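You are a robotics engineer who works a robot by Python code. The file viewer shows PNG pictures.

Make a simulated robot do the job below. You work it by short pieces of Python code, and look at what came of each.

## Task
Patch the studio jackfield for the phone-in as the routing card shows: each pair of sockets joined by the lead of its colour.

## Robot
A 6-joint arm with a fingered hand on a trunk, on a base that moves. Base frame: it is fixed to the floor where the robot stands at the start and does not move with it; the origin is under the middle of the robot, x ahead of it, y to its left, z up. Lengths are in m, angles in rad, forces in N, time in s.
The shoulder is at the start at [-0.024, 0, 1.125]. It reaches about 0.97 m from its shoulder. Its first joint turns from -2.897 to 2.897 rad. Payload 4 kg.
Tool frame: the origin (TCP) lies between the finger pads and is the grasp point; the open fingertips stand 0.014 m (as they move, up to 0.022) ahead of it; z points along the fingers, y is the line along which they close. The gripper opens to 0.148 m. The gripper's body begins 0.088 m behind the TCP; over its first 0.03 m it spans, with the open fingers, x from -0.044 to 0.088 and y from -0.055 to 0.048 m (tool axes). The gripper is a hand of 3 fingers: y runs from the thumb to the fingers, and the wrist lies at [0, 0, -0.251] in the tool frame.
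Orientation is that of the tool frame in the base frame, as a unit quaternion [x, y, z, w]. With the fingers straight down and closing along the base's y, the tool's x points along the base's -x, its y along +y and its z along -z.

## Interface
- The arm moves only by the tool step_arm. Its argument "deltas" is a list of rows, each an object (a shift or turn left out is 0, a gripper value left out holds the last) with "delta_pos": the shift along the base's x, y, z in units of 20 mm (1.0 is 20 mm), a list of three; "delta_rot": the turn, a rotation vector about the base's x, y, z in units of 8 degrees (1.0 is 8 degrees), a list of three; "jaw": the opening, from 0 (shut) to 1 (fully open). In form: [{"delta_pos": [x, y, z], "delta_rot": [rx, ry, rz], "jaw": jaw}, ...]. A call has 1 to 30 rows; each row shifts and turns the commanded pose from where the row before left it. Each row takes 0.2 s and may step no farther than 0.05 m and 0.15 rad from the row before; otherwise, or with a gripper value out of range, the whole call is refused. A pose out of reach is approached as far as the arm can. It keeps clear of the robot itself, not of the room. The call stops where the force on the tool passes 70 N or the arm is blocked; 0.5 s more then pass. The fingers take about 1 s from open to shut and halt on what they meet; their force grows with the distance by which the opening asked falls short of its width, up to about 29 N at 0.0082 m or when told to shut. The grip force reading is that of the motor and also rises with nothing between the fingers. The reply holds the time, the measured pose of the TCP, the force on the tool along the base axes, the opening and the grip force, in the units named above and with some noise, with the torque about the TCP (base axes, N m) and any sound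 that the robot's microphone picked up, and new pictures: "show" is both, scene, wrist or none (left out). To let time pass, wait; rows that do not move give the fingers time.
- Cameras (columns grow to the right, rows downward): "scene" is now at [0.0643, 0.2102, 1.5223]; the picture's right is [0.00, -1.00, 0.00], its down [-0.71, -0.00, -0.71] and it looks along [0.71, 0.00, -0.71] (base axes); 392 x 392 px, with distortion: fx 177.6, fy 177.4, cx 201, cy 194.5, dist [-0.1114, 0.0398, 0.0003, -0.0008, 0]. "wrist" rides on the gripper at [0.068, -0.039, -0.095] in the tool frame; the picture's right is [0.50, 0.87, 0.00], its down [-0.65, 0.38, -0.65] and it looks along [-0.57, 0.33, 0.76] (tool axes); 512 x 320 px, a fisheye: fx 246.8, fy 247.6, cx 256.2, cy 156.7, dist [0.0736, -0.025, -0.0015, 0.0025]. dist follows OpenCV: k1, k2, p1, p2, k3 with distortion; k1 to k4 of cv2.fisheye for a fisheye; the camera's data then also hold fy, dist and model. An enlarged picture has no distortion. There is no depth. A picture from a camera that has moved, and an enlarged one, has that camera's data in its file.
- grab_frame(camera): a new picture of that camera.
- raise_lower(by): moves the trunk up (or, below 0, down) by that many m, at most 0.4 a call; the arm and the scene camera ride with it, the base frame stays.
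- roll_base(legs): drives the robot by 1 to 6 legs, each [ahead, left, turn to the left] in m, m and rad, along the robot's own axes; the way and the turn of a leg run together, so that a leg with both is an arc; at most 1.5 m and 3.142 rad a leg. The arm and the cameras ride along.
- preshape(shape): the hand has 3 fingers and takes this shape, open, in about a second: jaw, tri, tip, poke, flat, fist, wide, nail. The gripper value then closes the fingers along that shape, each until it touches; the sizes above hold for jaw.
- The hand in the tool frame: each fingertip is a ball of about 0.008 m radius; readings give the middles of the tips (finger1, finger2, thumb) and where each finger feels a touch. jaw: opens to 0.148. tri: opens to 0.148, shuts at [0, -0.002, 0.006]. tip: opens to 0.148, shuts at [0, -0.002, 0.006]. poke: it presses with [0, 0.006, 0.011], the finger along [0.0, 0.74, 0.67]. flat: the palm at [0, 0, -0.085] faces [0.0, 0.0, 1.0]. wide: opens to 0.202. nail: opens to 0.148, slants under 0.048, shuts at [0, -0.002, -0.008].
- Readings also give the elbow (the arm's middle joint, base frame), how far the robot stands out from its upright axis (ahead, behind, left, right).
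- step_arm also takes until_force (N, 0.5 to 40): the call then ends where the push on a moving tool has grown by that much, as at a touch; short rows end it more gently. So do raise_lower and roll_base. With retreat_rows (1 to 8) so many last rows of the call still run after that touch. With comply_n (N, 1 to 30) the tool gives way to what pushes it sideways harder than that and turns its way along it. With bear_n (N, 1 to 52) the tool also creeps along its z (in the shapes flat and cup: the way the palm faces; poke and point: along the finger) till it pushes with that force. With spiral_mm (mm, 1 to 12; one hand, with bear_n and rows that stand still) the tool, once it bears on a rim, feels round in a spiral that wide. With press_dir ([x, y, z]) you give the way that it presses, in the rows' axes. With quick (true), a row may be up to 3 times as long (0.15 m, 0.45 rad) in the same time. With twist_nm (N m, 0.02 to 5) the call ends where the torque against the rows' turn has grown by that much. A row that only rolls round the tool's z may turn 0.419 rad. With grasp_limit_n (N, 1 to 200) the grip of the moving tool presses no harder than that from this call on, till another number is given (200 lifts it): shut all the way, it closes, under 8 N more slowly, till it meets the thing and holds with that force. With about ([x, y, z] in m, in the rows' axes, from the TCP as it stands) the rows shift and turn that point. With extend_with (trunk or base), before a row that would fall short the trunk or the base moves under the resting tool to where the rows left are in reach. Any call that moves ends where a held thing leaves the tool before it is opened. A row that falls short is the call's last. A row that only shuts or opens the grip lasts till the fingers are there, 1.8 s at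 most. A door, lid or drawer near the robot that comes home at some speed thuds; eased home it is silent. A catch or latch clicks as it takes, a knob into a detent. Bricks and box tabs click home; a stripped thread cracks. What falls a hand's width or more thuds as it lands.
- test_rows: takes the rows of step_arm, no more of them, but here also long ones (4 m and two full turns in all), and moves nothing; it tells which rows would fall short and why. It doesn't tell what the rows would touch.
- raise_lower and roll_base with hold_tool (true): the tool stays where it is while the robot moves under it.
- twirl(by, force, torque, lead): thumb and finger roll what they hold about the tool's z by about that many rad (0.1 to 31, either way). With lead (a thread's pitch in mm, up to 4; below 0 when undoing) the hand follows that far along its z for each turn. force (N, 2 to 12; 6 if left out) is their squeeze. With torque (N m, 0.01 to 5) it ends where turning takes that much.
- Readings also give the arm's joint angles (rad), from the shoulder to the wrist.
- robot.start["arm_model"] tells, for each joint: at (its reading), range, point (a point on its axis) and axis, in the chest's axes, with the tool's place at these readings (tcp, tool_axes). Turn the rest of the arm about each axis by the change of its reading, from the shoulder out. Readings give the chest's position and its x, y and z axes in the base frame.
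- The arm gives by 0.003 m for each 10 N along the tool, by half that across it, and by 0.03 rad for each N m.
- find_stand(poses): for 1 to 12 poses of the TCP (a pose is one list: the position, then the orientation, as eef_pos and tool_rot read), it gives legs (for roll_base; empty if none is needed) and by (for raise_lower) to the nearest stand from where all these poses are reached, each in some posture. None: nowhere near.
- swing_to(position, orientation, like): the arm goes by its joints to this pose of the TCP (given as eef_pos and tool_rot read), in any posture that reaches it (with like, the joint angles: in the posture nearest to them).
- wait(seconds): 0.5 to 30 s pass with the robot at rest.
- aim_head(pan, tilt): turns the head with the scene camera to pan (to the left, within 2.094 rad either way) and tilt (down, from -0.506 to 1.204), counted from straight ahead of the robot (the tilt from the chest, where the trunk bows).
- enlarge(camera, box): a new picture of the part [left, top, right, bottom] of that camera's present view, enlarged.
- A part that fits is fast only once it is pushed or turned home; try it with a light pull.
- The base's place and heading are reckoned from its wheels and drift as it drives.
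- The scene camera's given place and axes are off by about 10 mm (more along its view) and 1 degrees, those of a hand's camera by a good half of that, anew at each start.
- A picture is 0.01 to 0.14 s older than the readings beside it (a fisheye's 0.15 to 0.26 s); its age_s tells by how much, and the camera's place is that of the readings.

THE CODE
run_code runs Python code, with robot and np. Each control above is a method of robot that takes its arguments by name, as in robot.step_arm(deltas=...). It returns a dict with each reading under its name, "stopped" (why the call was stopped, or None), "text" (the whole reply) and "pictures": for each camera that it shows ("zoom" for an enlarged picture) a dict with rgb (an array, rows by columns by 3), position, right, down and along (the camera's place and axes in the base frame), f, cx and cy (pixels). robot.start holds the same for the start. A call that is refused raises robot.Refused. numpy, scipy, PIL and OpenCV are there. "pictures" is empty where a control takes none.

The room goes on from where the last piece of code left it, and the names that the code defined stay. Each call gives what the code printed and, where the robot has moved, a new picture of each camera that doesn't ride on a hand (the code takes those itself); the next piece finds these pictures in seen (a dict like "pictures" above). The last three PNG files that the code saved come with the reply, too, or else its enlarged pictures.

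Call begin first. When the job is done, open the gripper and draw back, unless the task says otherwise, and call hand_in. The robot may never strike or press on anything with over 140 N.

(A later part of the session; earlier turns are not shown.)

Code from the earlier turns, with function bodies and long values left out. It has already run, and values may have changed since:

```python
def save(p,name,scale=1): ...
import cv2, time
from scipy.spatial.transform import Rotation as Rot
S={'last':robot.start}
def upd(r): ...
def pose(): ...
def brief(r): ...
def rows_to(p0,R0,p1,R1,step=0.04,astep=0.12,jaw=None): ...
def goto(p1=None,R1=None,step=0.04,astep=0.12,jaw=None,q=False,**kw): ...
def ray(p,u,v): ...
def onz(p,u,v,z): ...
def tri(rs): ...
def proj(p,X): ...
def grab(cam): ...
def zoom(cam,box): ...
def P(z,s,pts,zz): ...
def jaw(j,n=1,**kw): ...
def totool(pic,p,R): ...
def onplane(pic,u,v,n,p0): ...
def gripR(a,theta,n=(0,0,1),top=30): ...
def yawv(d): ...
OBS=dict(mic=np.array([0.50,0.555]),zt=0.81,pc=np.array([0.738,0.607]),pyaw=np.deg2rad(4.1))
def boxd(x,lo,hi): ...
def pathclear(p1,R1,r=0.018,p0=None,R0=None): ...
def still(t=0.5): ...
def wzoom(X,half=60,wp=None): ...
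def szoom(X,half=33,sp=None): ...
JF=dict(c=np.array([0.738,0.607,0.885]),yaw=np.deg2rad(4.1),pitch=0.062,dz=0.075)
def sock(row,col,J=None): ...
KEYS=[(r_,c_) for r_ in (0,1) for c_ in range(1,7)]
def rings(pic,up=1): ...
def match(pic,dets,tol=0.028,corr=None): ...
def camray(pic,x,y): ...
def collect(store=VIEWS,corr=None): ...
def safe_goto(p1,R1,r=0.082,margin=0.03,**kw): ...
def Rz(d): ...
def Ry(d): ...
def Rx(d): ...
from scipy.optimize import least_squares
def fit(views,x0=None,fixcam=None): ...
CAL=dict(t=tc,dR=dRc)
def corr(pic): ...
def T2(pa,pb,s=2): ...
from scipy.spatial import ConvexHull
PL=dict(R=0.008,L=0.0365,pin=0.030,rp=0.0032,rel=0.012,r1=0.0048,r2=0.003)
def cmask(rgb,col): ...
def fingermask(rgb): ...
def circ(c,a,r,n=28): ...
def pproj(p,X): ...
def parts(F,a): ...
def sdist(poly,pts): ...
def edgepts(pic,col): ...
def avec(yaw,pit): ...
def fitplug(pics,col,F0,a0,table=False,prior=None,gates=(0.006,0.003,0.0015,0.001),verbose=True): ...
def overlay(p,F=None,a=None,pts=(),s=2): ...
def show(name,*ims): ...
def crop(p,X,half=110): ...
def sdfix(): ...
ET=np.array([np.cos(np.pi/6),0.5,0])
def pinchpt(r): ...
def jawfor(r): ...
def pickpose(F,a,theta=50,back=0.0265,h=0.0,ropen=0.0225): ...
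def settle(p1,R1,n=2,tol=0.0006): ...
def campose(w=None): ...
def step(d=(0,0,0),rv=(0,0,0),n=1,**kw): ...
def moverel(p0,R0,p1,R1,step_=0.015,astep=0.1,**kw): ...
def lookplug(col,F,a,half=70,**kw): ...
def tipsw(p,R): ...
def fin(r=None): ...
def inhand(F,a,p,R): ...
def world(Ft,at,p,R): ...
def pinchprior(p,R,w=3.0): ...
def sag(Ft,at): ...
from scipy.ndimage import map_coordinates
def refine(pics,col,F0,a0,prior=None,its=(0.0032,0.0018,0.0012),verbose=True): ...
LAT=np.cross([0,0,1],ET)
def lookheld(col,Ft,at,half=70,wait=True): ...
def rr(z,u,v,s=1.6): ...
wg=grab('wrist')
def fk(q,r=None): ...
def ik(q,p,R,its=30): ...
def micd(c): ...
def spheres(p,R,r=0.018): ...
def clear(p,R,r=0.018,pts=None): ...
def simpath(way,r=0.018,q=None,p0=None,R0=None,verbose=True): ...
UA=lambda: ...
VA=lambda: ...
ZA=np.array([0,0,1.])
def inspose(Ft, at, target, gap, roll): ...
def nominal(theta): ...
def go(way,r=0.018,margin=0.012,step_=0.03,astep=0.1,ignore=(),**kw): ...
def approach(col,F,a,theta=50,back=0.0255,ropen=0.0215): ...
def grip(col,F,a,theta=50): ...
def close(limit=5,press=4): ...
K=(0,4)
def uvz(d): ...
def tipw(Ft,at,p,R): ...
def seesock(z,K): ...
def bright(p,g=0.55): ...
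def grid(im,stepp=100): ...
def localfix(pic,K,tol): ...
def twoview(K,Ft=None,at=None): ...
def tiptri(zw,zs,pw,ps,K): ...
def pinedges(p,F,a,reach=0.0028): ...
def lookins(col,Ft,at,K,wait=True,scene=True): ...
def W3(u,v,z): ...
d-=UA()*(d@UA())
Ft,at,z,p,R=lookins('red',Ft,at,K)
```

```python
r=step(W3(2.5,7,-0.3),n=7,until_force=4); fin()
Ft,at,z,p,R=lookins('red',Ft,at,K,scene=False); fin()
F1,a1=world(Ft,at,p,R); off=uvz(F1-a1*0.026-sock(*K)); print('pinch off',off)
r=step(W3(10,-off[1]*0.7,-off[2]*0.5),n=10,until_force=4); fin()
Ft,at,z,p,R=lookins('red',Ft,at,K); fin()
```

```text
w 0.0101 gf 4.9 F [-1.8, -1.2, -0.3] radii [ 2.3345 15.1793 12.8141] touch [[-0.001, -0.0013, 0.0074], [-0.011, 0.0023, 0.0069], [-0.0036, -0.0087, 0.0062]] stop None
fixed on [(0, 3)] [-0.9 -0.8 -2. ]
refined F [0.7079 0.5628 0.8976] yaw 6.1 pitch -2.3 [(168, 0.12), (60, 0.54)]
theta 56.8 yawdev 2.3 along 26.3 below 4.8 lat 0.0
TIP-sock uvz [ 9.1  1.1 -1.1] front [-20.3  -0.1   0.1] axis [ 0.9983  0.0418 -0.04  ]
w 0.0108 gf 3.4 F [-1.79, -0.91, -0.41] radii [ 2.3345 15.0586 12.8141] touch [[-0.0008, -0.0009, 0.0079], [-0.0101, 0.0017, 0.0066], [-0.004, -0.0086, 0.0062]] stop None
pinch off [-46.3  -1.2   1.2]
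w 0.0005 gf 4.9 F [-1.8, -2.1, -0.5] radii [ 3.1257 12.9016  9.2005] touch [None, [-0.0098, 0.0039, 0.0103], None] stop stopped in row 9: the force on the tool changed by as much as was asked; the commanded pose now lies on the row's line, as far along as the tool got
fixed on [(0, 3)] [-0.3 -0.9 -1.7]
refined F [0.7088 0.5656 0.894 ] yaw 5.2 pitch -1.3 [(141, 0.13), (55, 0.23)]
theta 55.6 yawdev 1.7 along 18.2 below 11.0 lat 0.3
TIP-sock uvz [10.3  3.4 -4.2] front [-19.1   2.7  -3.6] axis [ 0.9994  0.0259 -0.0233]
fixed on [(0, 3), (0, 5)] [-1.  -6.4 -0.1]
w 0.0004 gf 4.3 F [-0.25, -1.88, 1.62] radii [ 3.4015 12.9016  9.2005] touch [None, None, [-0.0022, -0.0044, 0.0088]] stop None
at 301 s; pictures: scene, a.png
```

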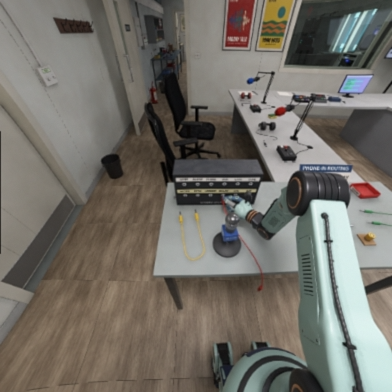

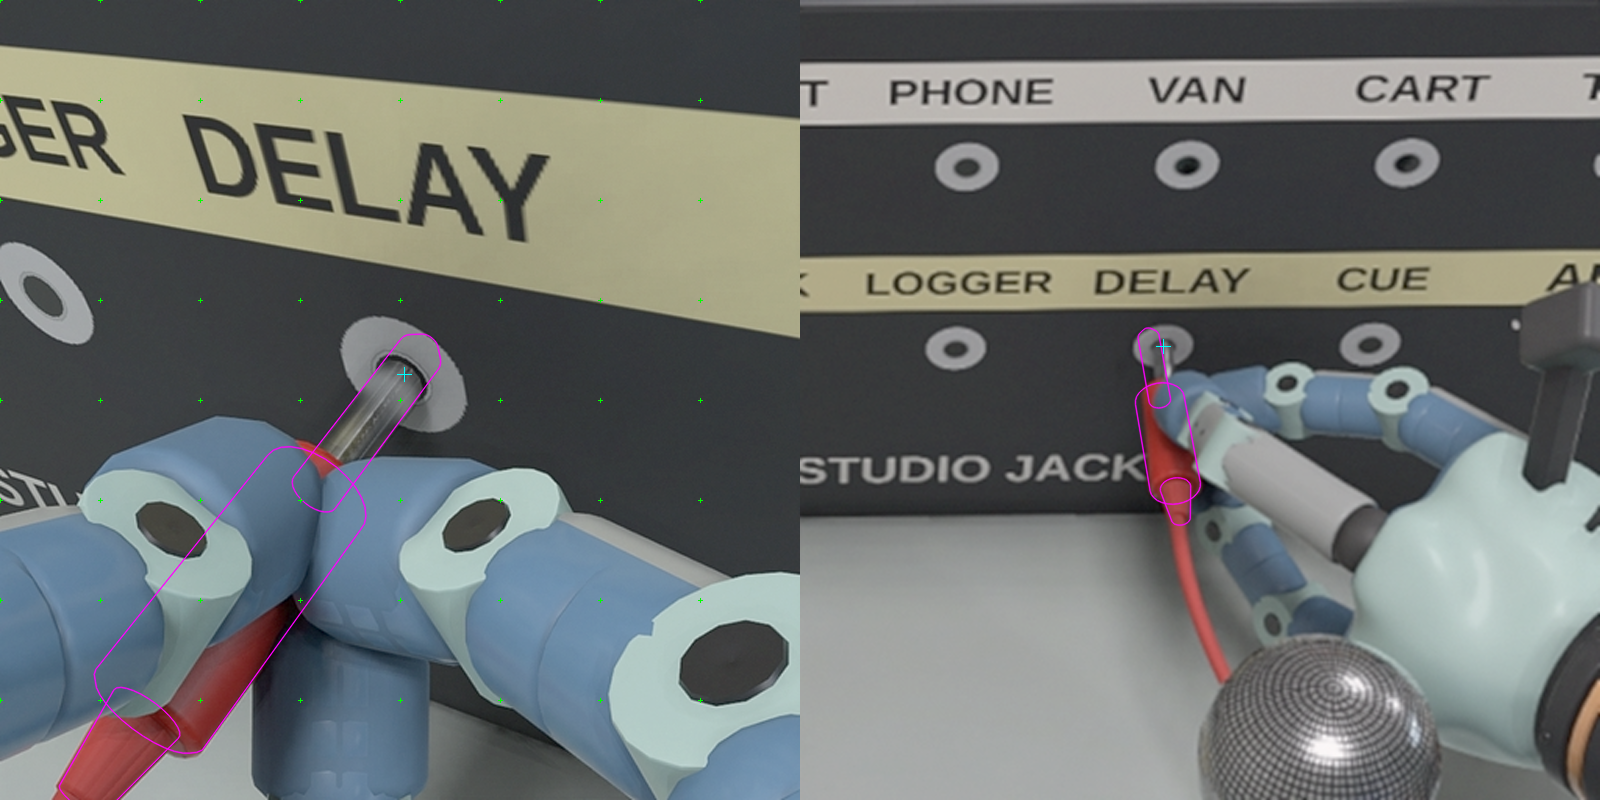

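```python
def lookseated(col,K,depth,wait=True,scene=True,half=75):
    if wait: still()
    w=grab('wrist'); F0=sock(*K)-UA()*(PL['pin']-depth); z=wzoom(F0-UA()*0.008,half,w); p,R=campose(z); z,sh=localfix(corr(z),K,0.012)
    if sh is not None: p=p+sh
    S0=sock(*K)
    def prior(F,a):
        X=F+a*((S0-F)@UA())/(a@UA())-S0
        return np.array([X@VA()*1000*3,X[2]*1000*3,a@VA()*57*0.5,a[2]*57*0.5])
    best=None
    F1,a1=fitplug([z],col,F0,UA(),prior=prior,gates=(0.008,0.004,0.002,0.001),verbose=False)
    print('front',uvz(F1-S0),'depth %.1f'%(((F1-S0)@UA()+PL['pin'])*1000),'axis',uvz(a1)/1000)
    ims=[overlay(bright(z,0.7),F1,a1,[S0],s=800/512)]
    if scene:
        zs,_=localfix(szoom(S0-UA()*0.02,24),K,0.028); ims.append(overlay(bright(zs,0.7),F1,a1,[S0],s=800/392))
    show('a.png',*ims)
    return F1,a1,p,R
def centrepose(F,a,theta,roll,back=0.024,n0=0.0016):
    n=ZA*np.cos(np.deg2rad(roll))-VA()*np.sin(np.deg2rad(roll)); R=gripR(UA(),theta,n)
    return F-a*back+n*n0-R.apply([0,0,0.006]),R
jaw(jawfor(0.024),3,grasp_limit_n=6); fin()
F1,a1,p,R=lookseated('red',K,0.010)
for th in (50,55):
    p1,R1=centrepose(F1,a1,th,72); print(th,uvz(p1-p),np.rad2deg((R1*R.inv()).magnitude())); simpath([(p1,R1)],0.024,p0=p,R0=R)
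```

```text
w 0.0332 gf 0.0 F [0.09, -0.42, 0.76] radii [24.0635 24.3606 24.7032] touch None stop None
fixed on [(0, 3)] [ 0.  -1.1 -1.7]
front [-19.8  -0.6  -0.6] depth 9.7 axis [0.9995 0.0217 0.0227]
fixed on [(0, 3), (1, 4)] [-0.2 -5.5  0.3]
50 [-9.8  7.2 -3.2] 4.369745207543373
 q [ 0.14  0.94  1.79 -0.88 -1.2   2.6 ] minj6 1.20 jump 0.04 err 0.000 lim 0.40 {'table': (0.023, 'kn'), 'box': (0.015, 'tip'), 'mic': (0.038, 'body')}
55 [-10.1   7.6  -3.3] 2.628495103028245
 q [ 0.11  0.94  1.84 -0.74 -1.23  2.52] minj6 1.21 jump 0.03 err 0.000 lim 0.47 {'table': (0.022, 'kn'), 'box': (0.016, 'tip'), 'mic': (0.026, 'neck2')}
at 303 s; pictures: scene, a.png
```

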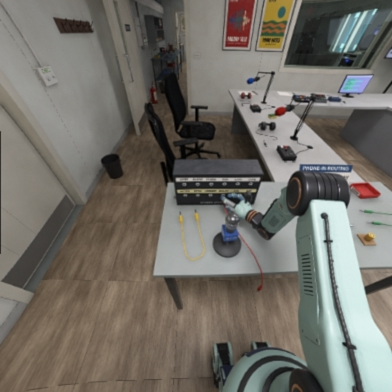

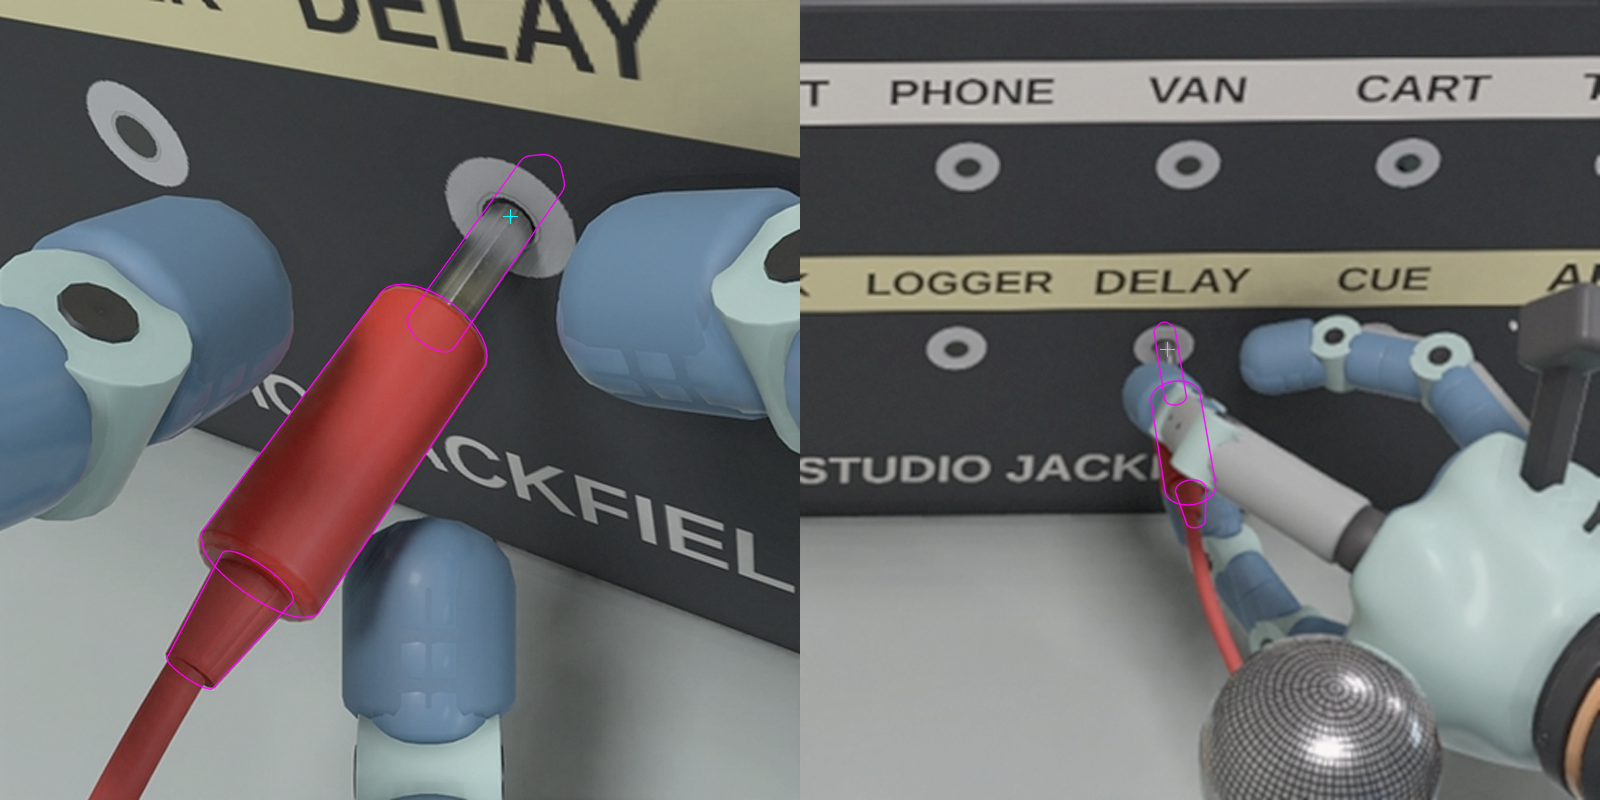

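```python
p1,R1=centrepose(F1,a1,56,72); moverel(p,R,p1,R1,0.004,0.03,until_force=3); fin()
r=jaw(0.0,5,grasp_limit_n=5); fin()
r=jaw(0.0,4,grasp_limit_n=18); fin(); print(r['wrist_torque'])
log=[]
for i in range(4):
    r=upd(robot.step_arm(deltas=[{'delta_pos':(W3(1,0,0)/0.02).tolist()}]*3+[{},{}],until_force=12)); print(uvz(np.array(r.get('mean force') or r['force']))/1000,r['grip_force'],r['stopped'],[l for l in r['text'].split('\n') if 'sound' in l or 'heard' in l])
    if r['stopped']: break
F1,a1,p,R=lookseated('red',K,0.02); fin()
```

```text
w 0.0332 gf 0.0 F [-0.2, 0.2, 0.3] radii [24.0635 24.3606 24.5018] touch None stop None
w 0.0113 gf 3.8 F [-0.3, -0.27, -0.06] radii [10.3354 15.7051 14.0014] touch [[0.0062, 0.0037, 0.0099], [-0.01, 0.0041, 0.0048], [-0.0018, -0.008, 0.006]] stop None
w 0.0114 gf 18.1 F [-0.09, -1.13, 0.38] radii [ 9.9161 15.2201 12.6036] touch [[0.0072, 0.0042, 0.0129], [-0.0094, 0.0048, 0.0042], [-0.0029, -0.0076, 0.0053]] stop None
[-0.02, -0.04, -0.13]
[-4.1197 -3.3779  1.64  ] 18.0 None []
[-3.878  -4.1253  2.    ] 18.2 None []
[-5.1558 -2.9793  3.65  ] 18.7 None []
[-8.0363 -4.5744  4.01  ] 17.4 None []
fixed on [(0, 3)] [-0.3 -0.3 -0.8]
front [ 5.1 -0.  -0. ] depth 34.6 axis [0.9999 0.009  0.0074]
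fixed on [(0, 3), (0, 5)] [-1.  -6.4 -0.1]
w 0.012 gf 18.2 F [-7.41, -5.23, 3.7] radii [ 9.902  14.6479 13.0004] touch [[0.0058, 0.0033, 0.0131], [-0.0107, 0.0037, 0.0052], [-0.0034, -0.0092, 0.0062]] stop None
at 313 s; pictures: scene, a.png
```

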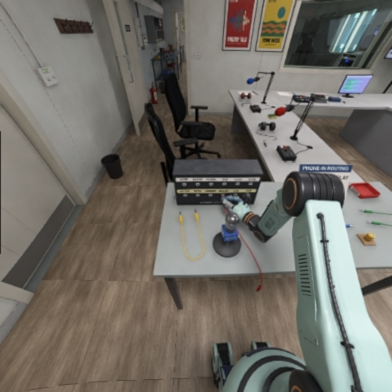

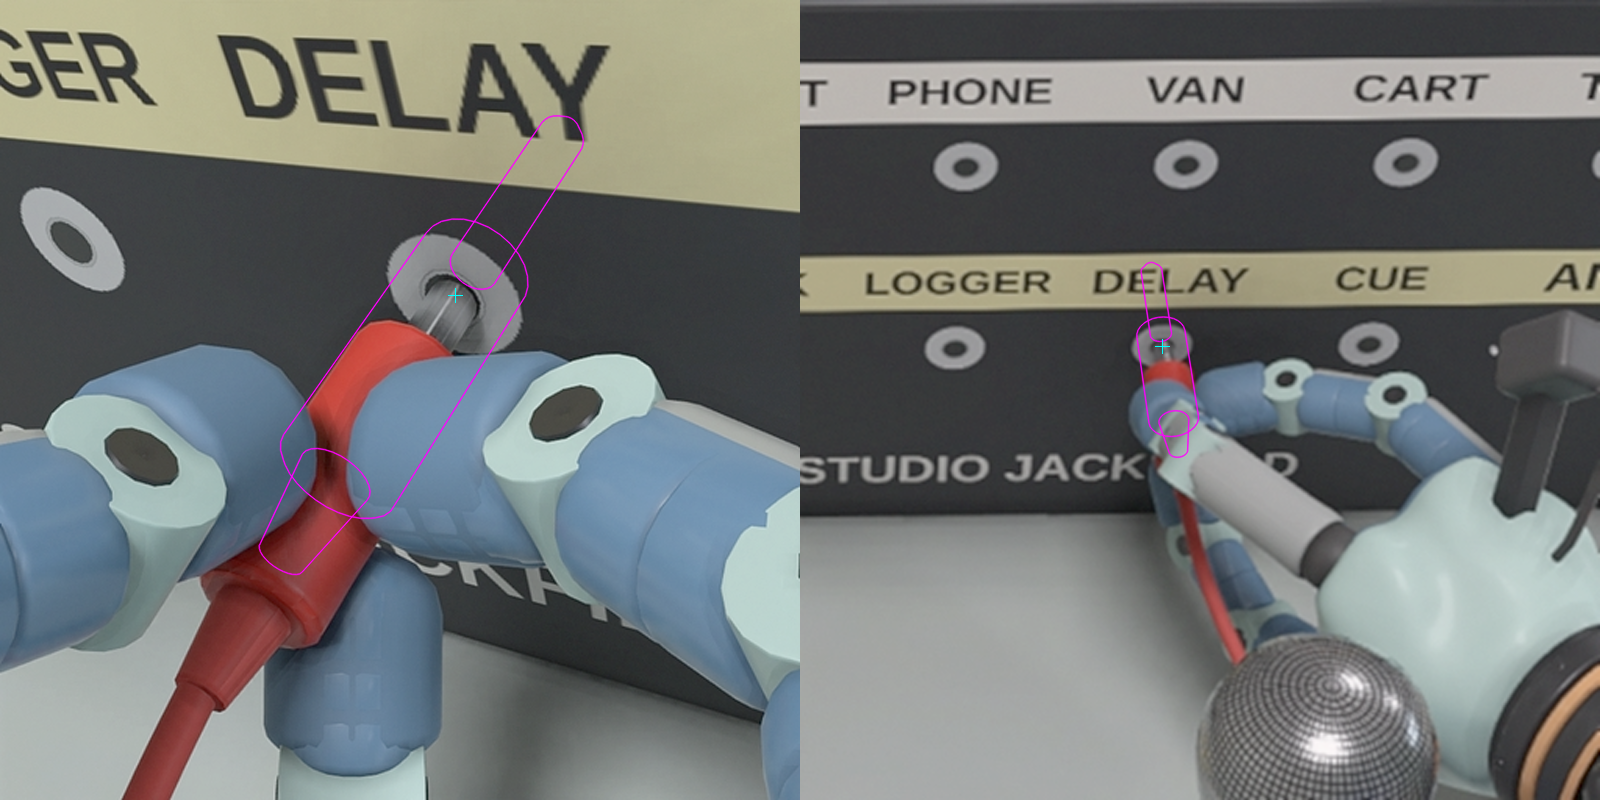

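```python
def sounds(r): return [l for l in r['text'].split('\n') if any(k in l.lower() for k in ('sound','heard','click','thud','crack'))]
def lookseated(col,K,depth=None,wait=True,scene=True,half=75):
    if wait: still()
    S0=sock(*K); w=grab('wrist'); z=wzoom(S0-UA()*0.02,half,w); p,R=campose(z); z,sh=localfix(corr(z),K,0.012)
    if sh is not None: p=p+sh
    e=edgepts(z,col); best=[]
    for dd in np.arange(0,0.034,0.0007):
        F0=S0-UA()*(PL['pin']-dd); pa=parts(F0,UA()); sc=((F0-z['position'])@z['along'])/z['f']
        d=np.minimum(sdist(pproj(z,pa[0]),e),sdist(pproj(z,pa[1]),e))*sc
        best.append((np.exp(-(d/0.001)**2).sum(),dd))
    dd=max(best)[1]; F0=S0-UA()*(PL['pin']-dd)
    def prior(F,a):
        X=F+a*((S0-F)@UA())/(a@UA())-S0
        return np.array([X@VA()*1000*2,X[2]*1000*2,a@VA()*57*0.5,a[2]*57*0.5])
    F1,a1=fitplug([z],col,F0,UA(),prior=prior,gates=(0.002,0.0012,0.001),verbose=False)
    print('front',uvz(F1-S0),'depth %.1f (scan %.1f)'%(((F1-S0)@UA()+PL['pin'])*1000,dd*1000),'axis',uvz(a1)/1000)
    ims=[overlay(bright(z,0.7),F1,a1,[S0],s=800/512)]
    if scene:
        zs,_=localfix(szoom(S0-UA()*0.02,24),K,0.028); ims.append(overlay(bright(zs,0.7),None,None,[],s=800/392))
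    show('a.png',*ims)
    return F1,a1,p,R
def push(maxmm,fmax=20,inc=1.5,gain=0.15):
    f=uvz(np.array(S['last'].get('mean force') or S['last']['force']))/1000; tot=0
    while tot<maxmm and -f[0]<fmax:
        d=W3(inc,np.clip(gain*f[1],-0.8,0.8),np.clip(gain*f[2],-0.8,0.8))
        r=upd(robot.step_arm(deltas=[{'delta_pos':(d/2/0.02).tolist()}]*2+[{},{},{}])); tot+=inc
        f=uvz(np.array(r.get('mean force') or r['force']))/1000; print('%.1f'%tot,f.round(1),'gf',r['grip_force'],'w',r['width'],sounds(r),r['stopped'] or '')
        if r['stopped'] or r['width']<0.004: break
F1,a1,p,R=lookseated('red',K,wait=False,scene=False)
push(15,fmax=18)
F1,a1,p,R=lookseated('red',K); fin()
```

```text
fixed on [(0, 3)] [-0.3 -0.3 -0.8]
front [-13.2  -0.3  -0. ] depth 16.3 (scan 16.1) axis [0.9995 0.0283 0.0115]
1.5 [-8.1 -4.5  2.3] gf 17.6 w 0.0121 [] 
3.0 [-10.1  -4.5   1.9] gf 18.0 w 0.012 [] 
4.5 [-12.2  -3.4   2.3] gf 17.6 w 0.012 [] 
6.0 [-11.   -2.3   1.3] gf 18.4 w 0.0121 [] 
7.5 [-12.5  -0.6   1.7] gf 17.6 w 0.0121 [] 
9.0 [-11.7  -1.    1.9] gf 17.7 w 0.0122 [] 
10.5 [-11.8  -2.1   1.7] gf 17.9 w 0.0122 [] 
12.0 [-13.8  -0.3   0.7] gf 17.9 w 0.0127 [] 
13.5 [-12.8   0.    0.3] gf 17.9 w 0.0127 ['heard: snap'] 
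15.0 [-15.2  -0.3  -0.4] gf 18.3 w 0.0128 [] 
fixed on [(0, 3)] [-0.9 -0.5 -1.6]
front [-0.4 -0.3 -0.1] depth 29.1 (scan 29.4) axis [0.9996 0.0251 0.0088]
fixed on [(0, 3), (1, 4)] [-0.2 -5.5  0.3]
w 0.0128 gf 17.6 F [-15.22, -0.88, -0.02] radii [ 7.3926 14.2239 13.0004] touch [[0.0051, 0.0022, 0.0119], [-0.0098, 0.0029, 0.0049], [-0.0031, -0.0089, 0.0054]] stop None
at 328 s; pictures: scene, a.png
```

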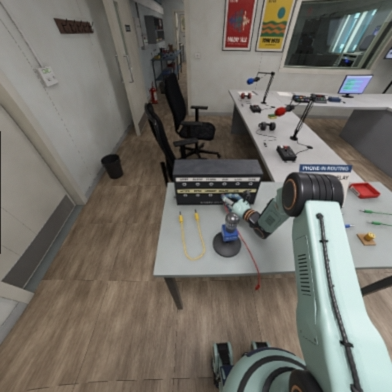

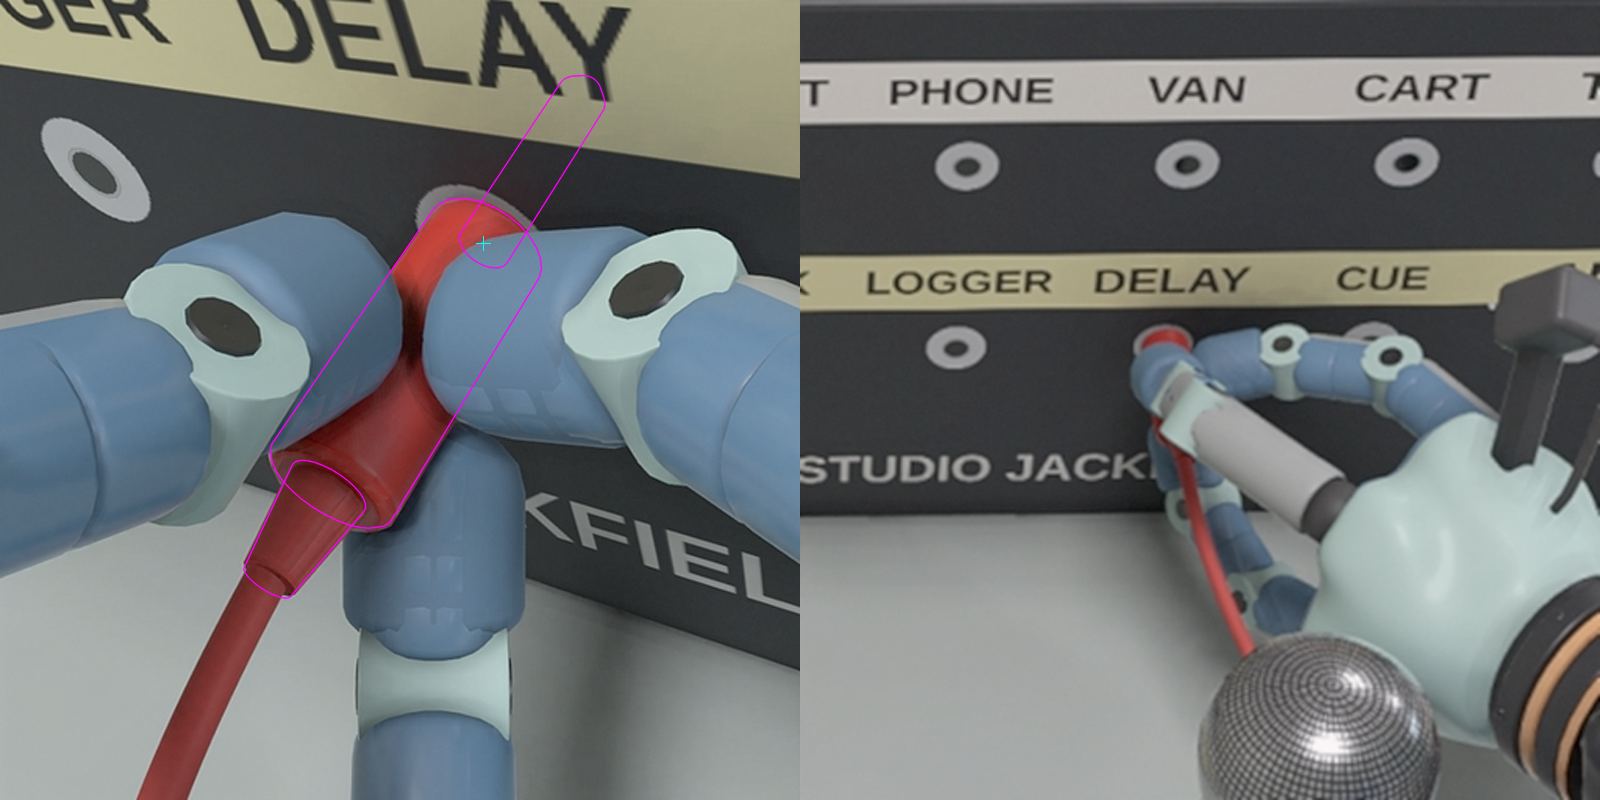

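```python
def fuv(): return (uvz(np.array(S['last'].get('mean force') or S['last']['force']))/1000).round(1)
def pulltest(fp=3):
    for i in range(12):
        f=fuv()
        if f[0]>fp-0.7: break
        d=W3(-np.clip((fp-f[0])*0.25,0.3,2.0),np.clip(0.12*f[1],-.6,.6),np.clip(0.12*f[2],-.6,.6))
        r=upd(robot.step_arm(deltas=[{'delta_pos':(d/0.02).tolist()},{},{},{}])); print('pull',fuv(),sounds(r))
push(1.5,fmax=20)
pulltest()
F1,a1,p,R=lookseated('red',K,scene=False,wait=False)
step(W3(0.7,0,0)); jaw(jawfor(0.024),3,grasp_limit_n=5); fin()
F1,a1,p,R=lookseated('red',K)
zax=R.apply([0,0,1])
simpath([(p-zax*0.035,R),(p-zax*0.045-VA()*0.06+ZA*0.04,R),(p-zax*0.045-VA()*0.15+ZA*0.08,R)],0.024)
```

```text
1.5 [-16.4  -0.2   1.5] gf 18.4 w 0.0128 [] 
pull [-12.4   0.4   1.7] []
pull [-7.   0.8 -0.1] []
pull [-4.8 -1.6  0.1] []
pull [-2.7 -0.  -1.4] []
pull [-0.7  0.3 -3. ] []
pull [ 1.6  1.9 -1.5] []
pull [ 1.9  1.7 -1.5] []
pull [ 3.3  1.  -1. ] []
fixed on [(0, 3)] [-0.6 -1.  -2.1]
front [-0.5 -0.3 -0.1] depth 29.0 (scan 28.7) axis [0.9996 0.0248 0.011 ]
w 0.0316 gf 0.0 F [0.53, 0.93, -0.53] radii [23.2562 23.8271 24.2002] touch None stop None
no ring seen
front [0.4 0.3 0.8] depth 29.9 (scan 30.1) axis [ 0.9999  0.0146 -0.0077]
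fixed on [(0, 3), (1, 4)] [-0.2 -5.5  0.3]
 q [ 0.15  0.91  1.88 -0.77 -1.25  2.52] minj6 1.22 jump 0.05 err 0.000 lim 0.47 {'table': (0.03, 'kn'), 'box': (0.015, 'tip'), 'mic': (0.034, 'body')}
 q [ 0.29  0.82  1.91 -0.93 -1.24  2.61] minj6 1.24 jump 0.05 err 0.000 lim 0.39 {'table': (0.046, 'kn'), 'box': (0.032, 'tip'), 'mic': (0.05, 'body')}
 q [ 0.46  0.77  1.81 -1.14 -1.24  2.78] minj6 1.24 jump 0.05 err 0.000 lim 0.22 {'box': (0.038, 'tip')}
at 339 s; pictures: scene, a.png
```

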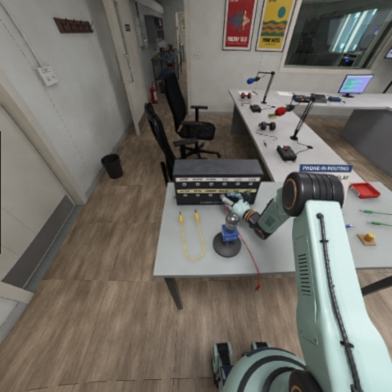

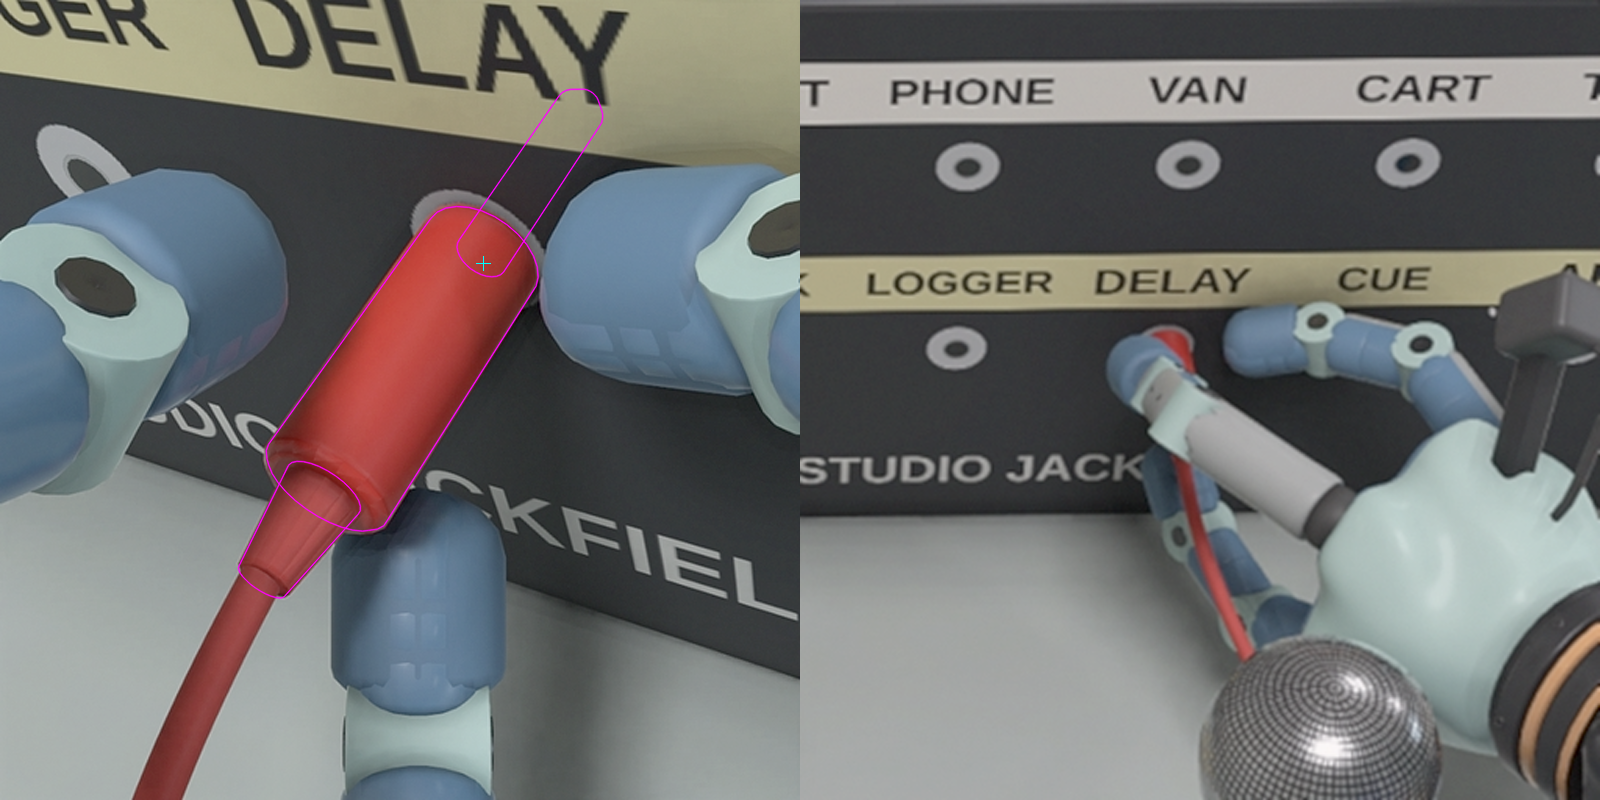

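```python
go([(p-zax*0.035,R),(p-zax*0.05-VA()*0.06+ZA*0.02,R),(p-zax*0.05-VA()*0.17+ZA*0.08,R)],0.024,step_=0.012,until_force=4,margin=0.0)
still(1); z=zoom('scene',[200,190,320,310]); save(z,'a.png',2.5); ZS=z; save(grab('wrist'),'b.png',2)
```

```text
q [ 0.15  0.91  1.88 -0.77 -1.25  2.52] minj6 1.22 jump 0.05 err 0.000 lim 0.47 {'table': (0.029, 'kn'), 'box': (0.015, 'tip'), 'mic': (0.034, 'body')}
 q [ 0.29  0.86  1.9  -0.92 -1.27  2.58] minj6 1.26 jump 0.05 err 0.000 lim 0.42 {'table': (0.039, 'kn'), 'box': (0.034, 'tip'), 'mic': (0.05, 'body')}
 q [ 0.51  0.78  1.79 -1.18 -1.26  2.8 ] minj6 1.25 jump 0.04 err 0.000 lim 0.20 {'table': (0.064, 'kn'), 'box': (0.042, 'tip')}
q [0.503, 0.777, 0.0, 1.791, -1.18, -1.253, 2.805]
at 350 s; pictures: scene, a.png, b.png
```

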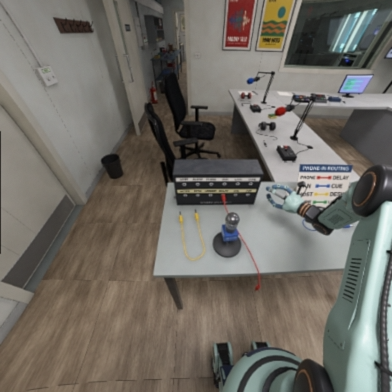

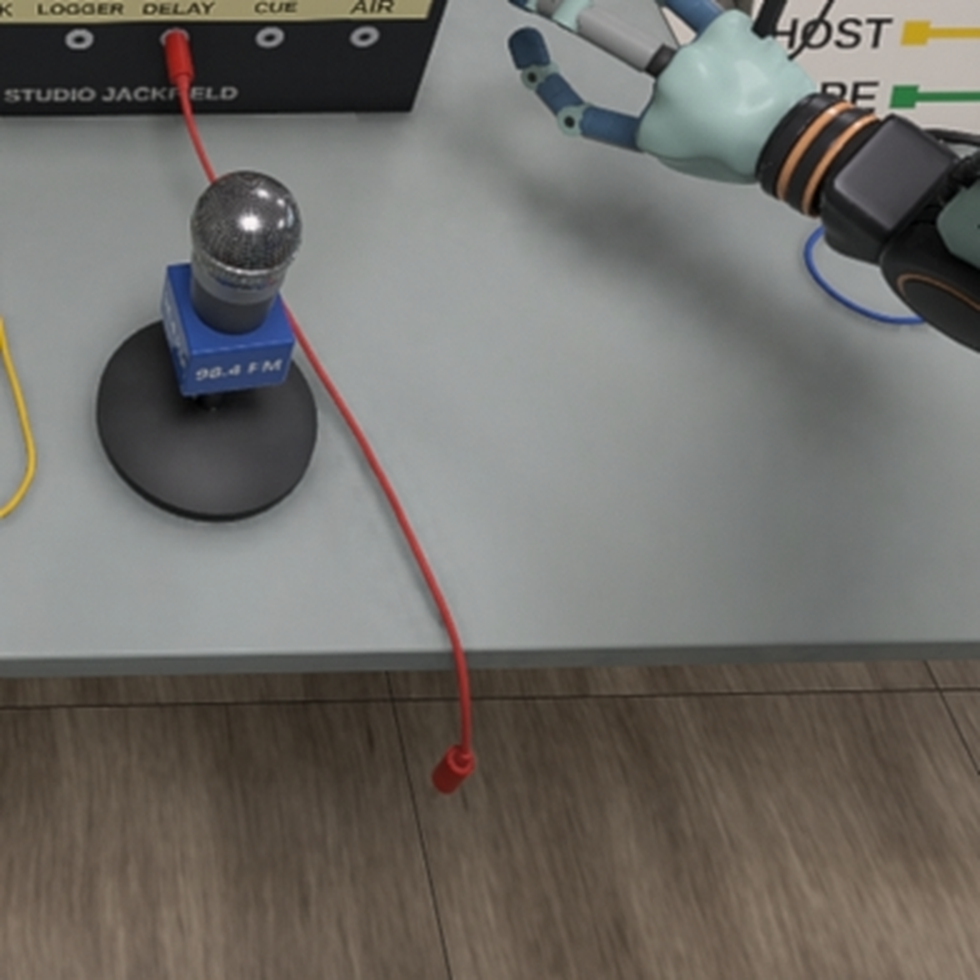

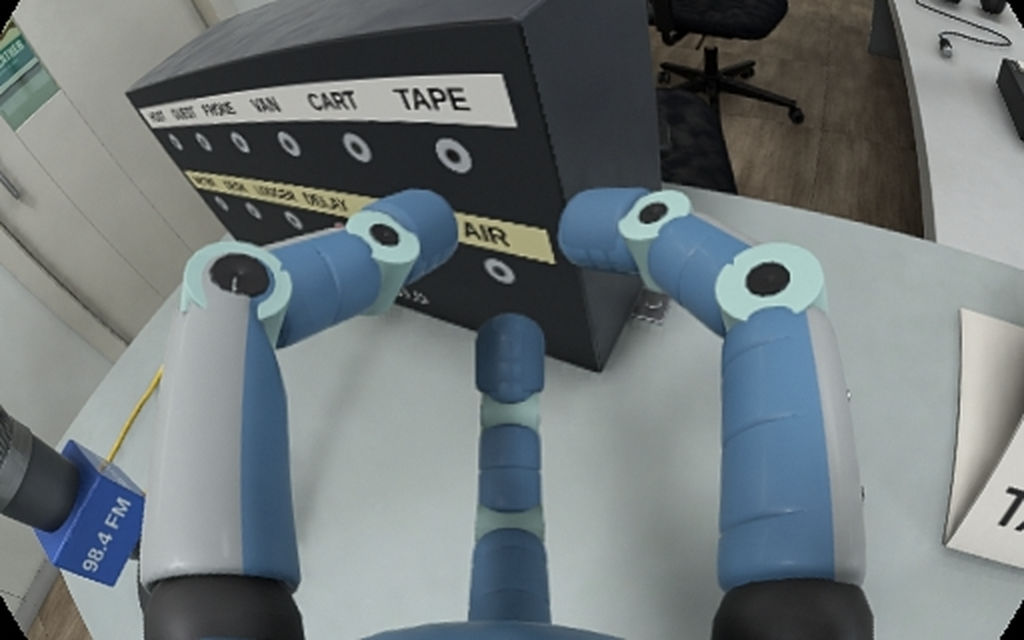

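```python
p,R=campose()
Rs=gripR(yawv(4),70)
ok=go([(p+[-0.04,0,0.06],R),([0.62,0.40,1.14],Rs)],0.024)
if ok:
    r=upd(robot.roll_base(legs=[[0.0,-0.15,0],[0.05,-0.10,0]])); brief(r); print(r['robot x, y, heading'])
    z=zoom('scene',[180,150,300,270]); save(z,'a.png',2)
```

```text
q [ 0.55  0.6   1.95 -1.22 -1.27  2.83] minj6 1.26 jump 0.06 err 0.000 lim 0.17 {'box': (0.069, 'tip')}
 q [ 0.19  0.12  2.25 -0.36 -0.61  1.3 ] minj6 0.61 jump 0.12 err 0.000 lim 0.22 {}
q [0.195, 0.11, 0.0, 2.248, -0.368, -0.59, 1.311]
t 357.8 stop None pos [0.6829, 0.1537, 1.142] rot [0.786, 0.236, 0.556, 0.13] F [-0.1, -0.4, 0.2] T [-0.02, 0.01, -0.01] w 0.0316 gf 0.0
[0.1087, 0.1914, 0.051]
at 358 s; pictures: scene, a.png
```

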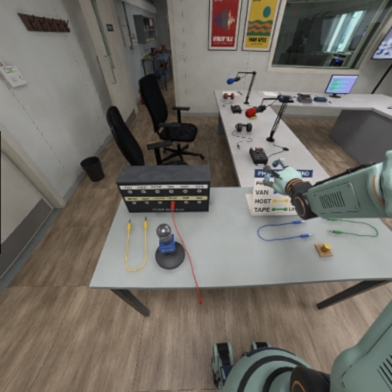

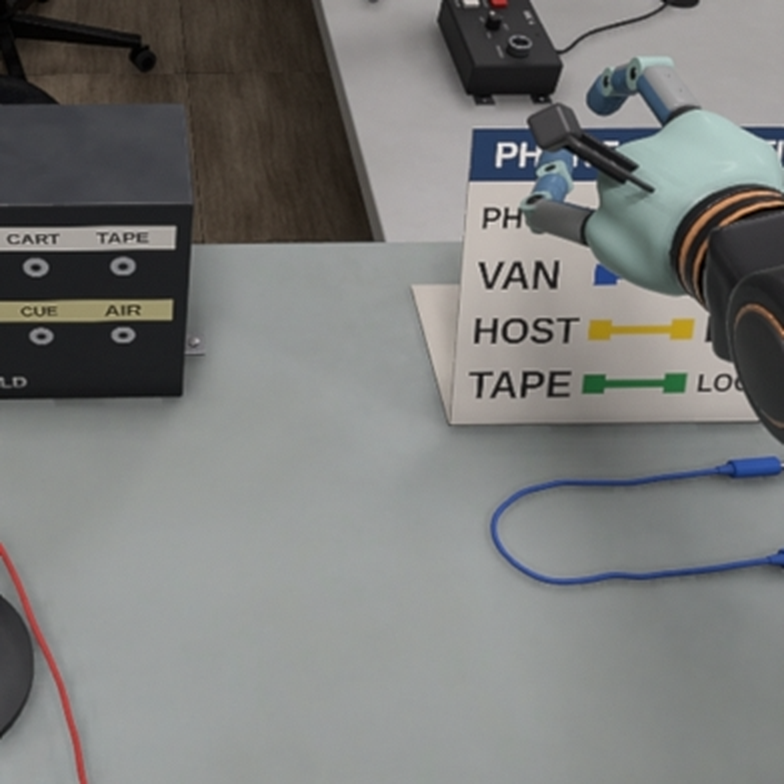

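```python
def jfl(X): d=np.array(X)[:2]-JF['c'][:2]; return np.array([d@UA()[:2],d@VA()[:2]])
MICUV=jfl(OBS['mic']); ZLOW=JF['c'][2]-OBS['zt']; print(MICUV,ZLOW)
def refit(views):
    def res(x):
        J=dict(JF,c=x[:3],yaw=x[3]); out=[]
        for V in views:
            o=V['pos']+V['Rc']@CAL['t']; Rc=V['Rc']@CAL['dR']
            for k,d in V['obs'].items():
                X=Rc.T@(sock(*k,J)-o); out.append((X-d*(X@d))*1000)
        return np.concatenate(out+[[(x[2]-JF['c'][2])*1000]])
    s=least_squares(res,np.r_[JF['c'],JF['yaw']],loss='soft_l1',x_scale=[.001,.001,.001,.01])
    print('shift',(s.x[:3]-JF['c'])*1000,'yaw',np.rad2deg(s.x[3]),'rms',np.sqrt(np.mean(s.fun**2)*3))
    JF.update(c=s.x[:3].copy(),yaw=s.x[3]); OBS['pc']=JF['c'][:2].copy(); OBS['pyaw']=JF['yaw']; OBS['mic']=(JF['c']+UA()*MICUV[0]+VA()*MICUV[1])[:2]
def rollR(yaw,theta,roll):
    a=yawv(yaw); v=np.cross(ZA,a); return gripR(a,theta,ZA*np.cos(np.deg2rad(roll))-v*np.sin(np.deg2rad(roll)))
jaw(1.0,2); V2=[]
if go([([0.60,0.32,1.02],rollR(10,60,55))],0.082): collect(V2,corr)
if go([([0.63,0.42,1.03],rollR(0,60,45))],0.082): collect(V2,corr)
refit(V2)
way=[([0.60,0.25,1.05],gripR(yawv(-20),65)),([0.58,0.02,1.0],gripR(yawv(-80),50))]
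if go(way,0.082):
    still(); wa=grab('wrist'); save(wa,'a.png',2)
```

```text
[-0.2371 -0.0318] 0.07802774646032273
 q [ 0.07  0.41  2.44 -0.68 -1.16  2.19] minj6 0.61 jump 0.08 err 0.000 lim 0.13 {}
q [0.079, 0.408, 0.0, 2.435, -0.681, -1.157, 2.192]
view 1 rings [(0, 2), (0, 3), (0, 5), (0, 6), (1, 2), (1, 3), (1, 4), (1, 5), (1, 6)]
 q [-0.36  0.38  2.32  0.05 -0.89  1.84] minj6 0.89 jump 0.15 err 0.000 lim 0.13 {'box': (0.071, 'tip')}
q [-0.365, 0.37, 0.0, 2.321, 0.051, -0.88, 1.836]
view 2 rings [(0, 3), (0, 5), (0, 6), (1, 2), (1, 3), (1, 4), (1, 5), (1, 6)]
shift [0.2018 3.3853 2.3094] yaw 3.7126020857772186 rms 1.0013981487820651
 q [-0.39  0.24  2.4   0.98 -0.93  0.67] minj6 0.77 jump 0.10 err 0.000 lim 0.17 {}
 q [ 0.01  0.43  1.97  1.94 -0.95  0.27] minj6 0.90 jump 0.06 err 0.000 lim 0.18 {}
q [0.007, 0.429, 0.0, 1.963, 1.936, -0.949, 0.267]
at 370 s; pictures: scene, a.png
```

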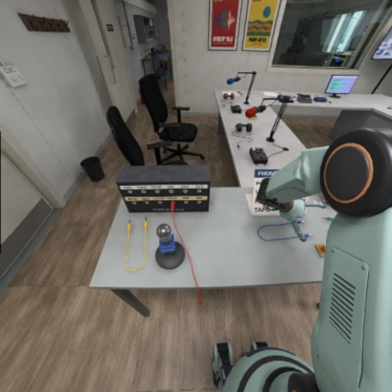

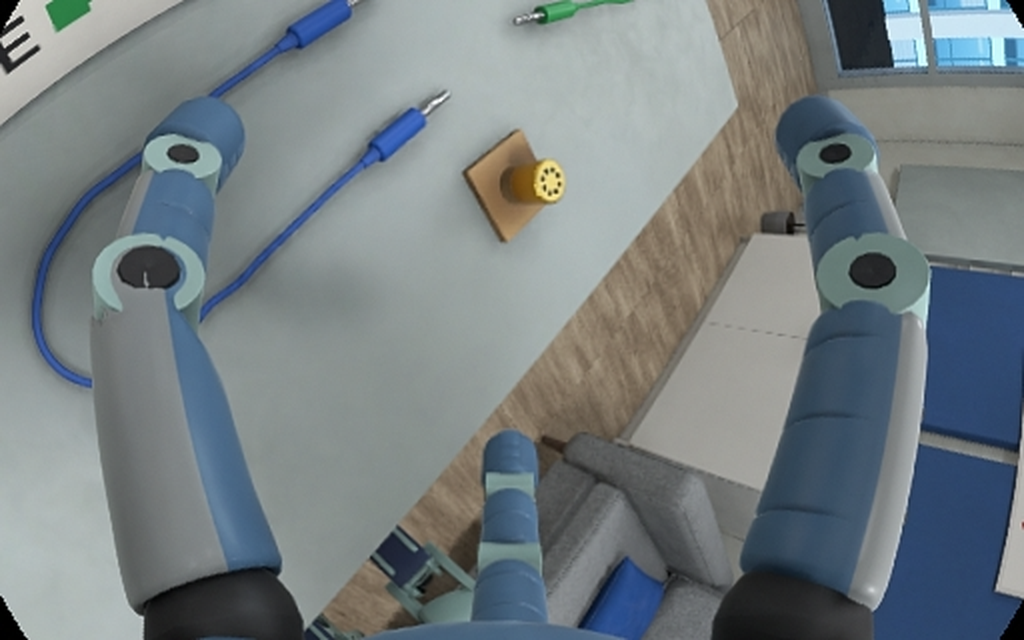

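```python
W=corr(wa); WG=corr(wg)
tl,e=tri([ray(WG,330/2,268/2),ray(z,473/2,128/2)]); print('card top left',tl,e,jfl(tl))
for k,X in dict(footL=onz(z,450/2,423/2,0.8195),back=onz(z,412/2,285/2,0.8195),boxR=onz(z,182/2,396/2,0.8195),f1=onz(W,0/2,126/2,0.8195),f2=onz(W,160/2,6/2,0.8195),
   b1f=onz(W,346/2,6/2,0.827),b1b=onz(W,297/2,39/2,0.827),b2f=onz(W,419/2,115/2,0.827),b2b=onz(W,378/2,151/2,0.827),cap=onz(W,512/2,185/2,0.822),g2f=onz(W,545/2,14/2,0.827)).items(): print(k,X,jfl(X))
print('topR',onz(WG,25/2,279/2,tl[2]))
```

```text
card top left [0.7833 0.2029 1.0719] [0.003696875557976426, 0.0036968755579761315] [ 0.0313 -0.3995]
footL [0.7269 0.1792 0.8195] [-0.0265 -0.4196]
back [0.8837 0.1897 0.8195] [ 0.1306 -0.4193]
boxR [0.7441 0.3943 0.8195] [ 0.0045 -0.206 ]
f1 [0.7256 0.11   0.8195] [-0.0323 -0.4885]
f2 [0.7353 0.0125 0.8195] [-0.0289 -0.5865]
b1f [ 0.6898 -0.08    0.827 ] [-0.0804 -0.6758]
b1b [ 0.6835 -0.0431  0.827 ] [-0.0843 -0.6385]
b2f [ 0.6116 -0.0905  0.827 ] [-0.159  -0.6812]
b2b [ 0.6058 -0.054   0.827 ] [-0.1625 -0.6444]
cap [ 0.5356 -0.1375  0.822 ] [-0.238  -0.7232]
g2f [ 0.6355 -0.235   0.827 ] [-0.1446 -0.827 ]
topR [ 0.8023 -0.0355  1.0719]
at 370 s; pictures: none, as the robot has not moved
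```

```python
def cardd(q):
    # tent: front foot u=-0.031, ridge u=0.047 at 0.255 high, back foot 0.13
    u,h=q[0],q[2]-OBS['zt']; A_=np.array([-0.031,0]); B_=np.array([0.047,0.255]); C_=np.array([0.13,0]); P_=np.array([u,h])
    def seg(a,b): t=np.clip((P_-a)@(b-a)/((b-a)@(b-a)),0,1); return np.linalg.norm(P_-a-t*(b-a))
    inside=(h<0.255) and (u>-0.031+0.078*h/0.255) and (u<0.13-0.083*h/0.255)
    d=0 if inside else min(seg(A_,B_),seg(B_,C_))
    return np.hypot(d,max(0,q[1]+0.412,-0.725-q[1]))
CAPUV=np.array([-0.238,-0.7232])
def clear(p,R,r=0.018,pts=None):
    out={}; u=np.array([np.cos(OBS['pyaw']),np.sin(OBS['pyaw'])]); v=np.array([-u[1],u[0]]); zt=OBS['zt']
    L=spheres(np.array(p,float),R,r)
    if pts is not None: L+=[('fore',pts[5]+(pts[4]-pts[5])*t,0.065) for t in (0.25,0.5,0.75,1)]
    for n,c,rr in L:
        q=np.array([(c[:2]-OBS['pc'])@u,(c[:2]-OBS['pc'])@v,c[2]])
        d=dict(table=c[2]-zt-rr,box=boxd(q,np.array([0,-0.208,zt]),np.array([0.125,0.208,1.032]))-rr,mic=micd(c)-rr,card=cardd(q)-rr,
               cap=np.hypot(max(0,np.linalg.norm(q[:2]-CAPUV)-0.025),max(0,q[2]-zt-0.05))-rr)
        for k in d:
            if k not in out or d[k]<out[k][0]: out[k]=(round(float(d[k]),3),n)
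    return out
def xpose(F,a,h,sgn=-1,back=0.018):
    x=sgn*a; zz=-ZA; R=Rot.from_matrix(np.stack([x,np.cross(zz,x),zz],1))
    p=F-a*back-R.apply([0,-0.0055,0]); p[2]=OBS['zt']+0.014+h
    return p,R
def swing(p1,R1,guess):
    q,e,pts=ik(guess,np.array(p1,float),R1,100); print('target q',q.round(2),e,clear(p1,R1,0.03,pts))
    assert e<0.002
    r=upd(robot.swing_to(position=list(map(float,p1)),orientation=R1.as_quat().tolist(),like=q.tolist())); print(r['stopped'],r['joint angles'],r['eef_pos'])
Fb=np.array([0.6898,-0.08,0.8268]); ab=yawv(-80.5)
jaw(jawfor(0.026),2)
go([([0.56,0.10,1.18],gripR(yawv(-45),65))],0.026)
p1,R1=xpose(Fb,ab,0.0)
swing([0.52,0.05,1.18],R1,[0.3,0,0,1.8,0,1.3,0])
pa,_=xpose(Fb,ab,0.13); pb,_=xpose(Fb,ab,0.03)
simpath([(pa-UA()*0.03,R1),(pb,R1),(p1,R1)],0.026)
```

```text
q [-0.19 -0.11  2.31  1.52 -0.9   0.13] minj6 0.90 jump 0.05 err 0.000 lim 0.25 {}
q [-0.194, -0.098, 0.0, 2.307, 1.527, -0.913, 0.129]
target q [ 0.4   0.08  0.    1.63  0.05  1.31 -0.52] 3.987824121725364e-06 {'table': (0.345, 'tip'), 'box': (0.384, 'kn'), 'mic': (0.46, 'kn'), 'card': (0.278, 'mid'), 'cap': (0.326, 'tip')}
None [0.403, 0.079, 0.0, 1.632, 0.058, 1.304, -0.534] [0.5199, 0.0481, 1.1801]
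 q [ 0.47  0.73  1.21  0.07  1.08 -0.62] minj6 1.08 jump 0.06 err 0.000 lim 0.73 {}
 q [ 0.44  0.95  1.08  0.07  0.99 -0.59] minj6 0.99 jump 0.05 err 0.000 lim 0.95 {'table': (0.029, 'tip'), 'card': (0.024, 'kn')}
 q [ 0.44  1.    1.07  0.07  0.95 -0.59] minj6 0.95 jump 0.03 err 0.000 lim 1.04 {'table': (-0.001, 'tip'), 'card': (0.015, 'kn')}
at 377 s; pictures: scene
```

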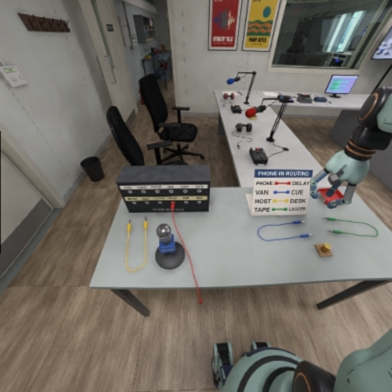

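```python
pb,_=xpose(Fb,ab,0.04)
go([(pa-UA()*0.03,R1),(pb-UA()*0.008,R1)],0.026,step_=0.02)
Fb,ab,z,p,R=lookplug('blue',Fb,ab,table=True)
im=overlay(z,Fb,ab,tipsw(p,R),s=1.6)
for e in edgepts(z,'blue'): cv2.circle(im,tuple(np.round((e+0.5)*1.6-0.5).astype(int).tolist()),1,(0,255,0),-1)
show('a.png',im,overlay(szoom(Fb+ZA*0.06,40),s=2)); save(grab('wrist'),'b.png',2)
hs=cv2.cvtColor(z['rgb'],cv2.COLOR_RGB2HSV); c=pproj(z,Fb-ab*0.018)[0].astype(int); print(hs[c[1],c[0]],[hs[tuple(np.clip(pproj(z,t)[0].astype(int),0,511)[::-1])] for t in tipsw(p,R)])
```

```text
q [ 0.47  0.73  1.21  0.07  1.08 -0.62] minj6 1.08 jump 0.06 err 0.000 lim 0.74 {}
 q [ 0.45  0.91  1.13  0.07  0.98 -0.6 ] minj6 0.98 jump 0.05 err 0.000 lim 0.95 {'table': (0.039, 'tip'), 'card': (0.034, 'kn')}
q [0.443, 0.922, 0.0, 1.112, 0.059, 0.995, -0.59]
fit F [ 0.6882 -0.0766  0.8268] yaw -82.0 pitch 0.0 n [221] rms 0.19 mm
[110 182 140] [array([105, 117, 111], dtype=uint8), array([104, 119,  62], dtype=uint8), array([105, 115,  95], dtype=uint8)]
at 382 s; pictures: scene, a.png, b.png
```

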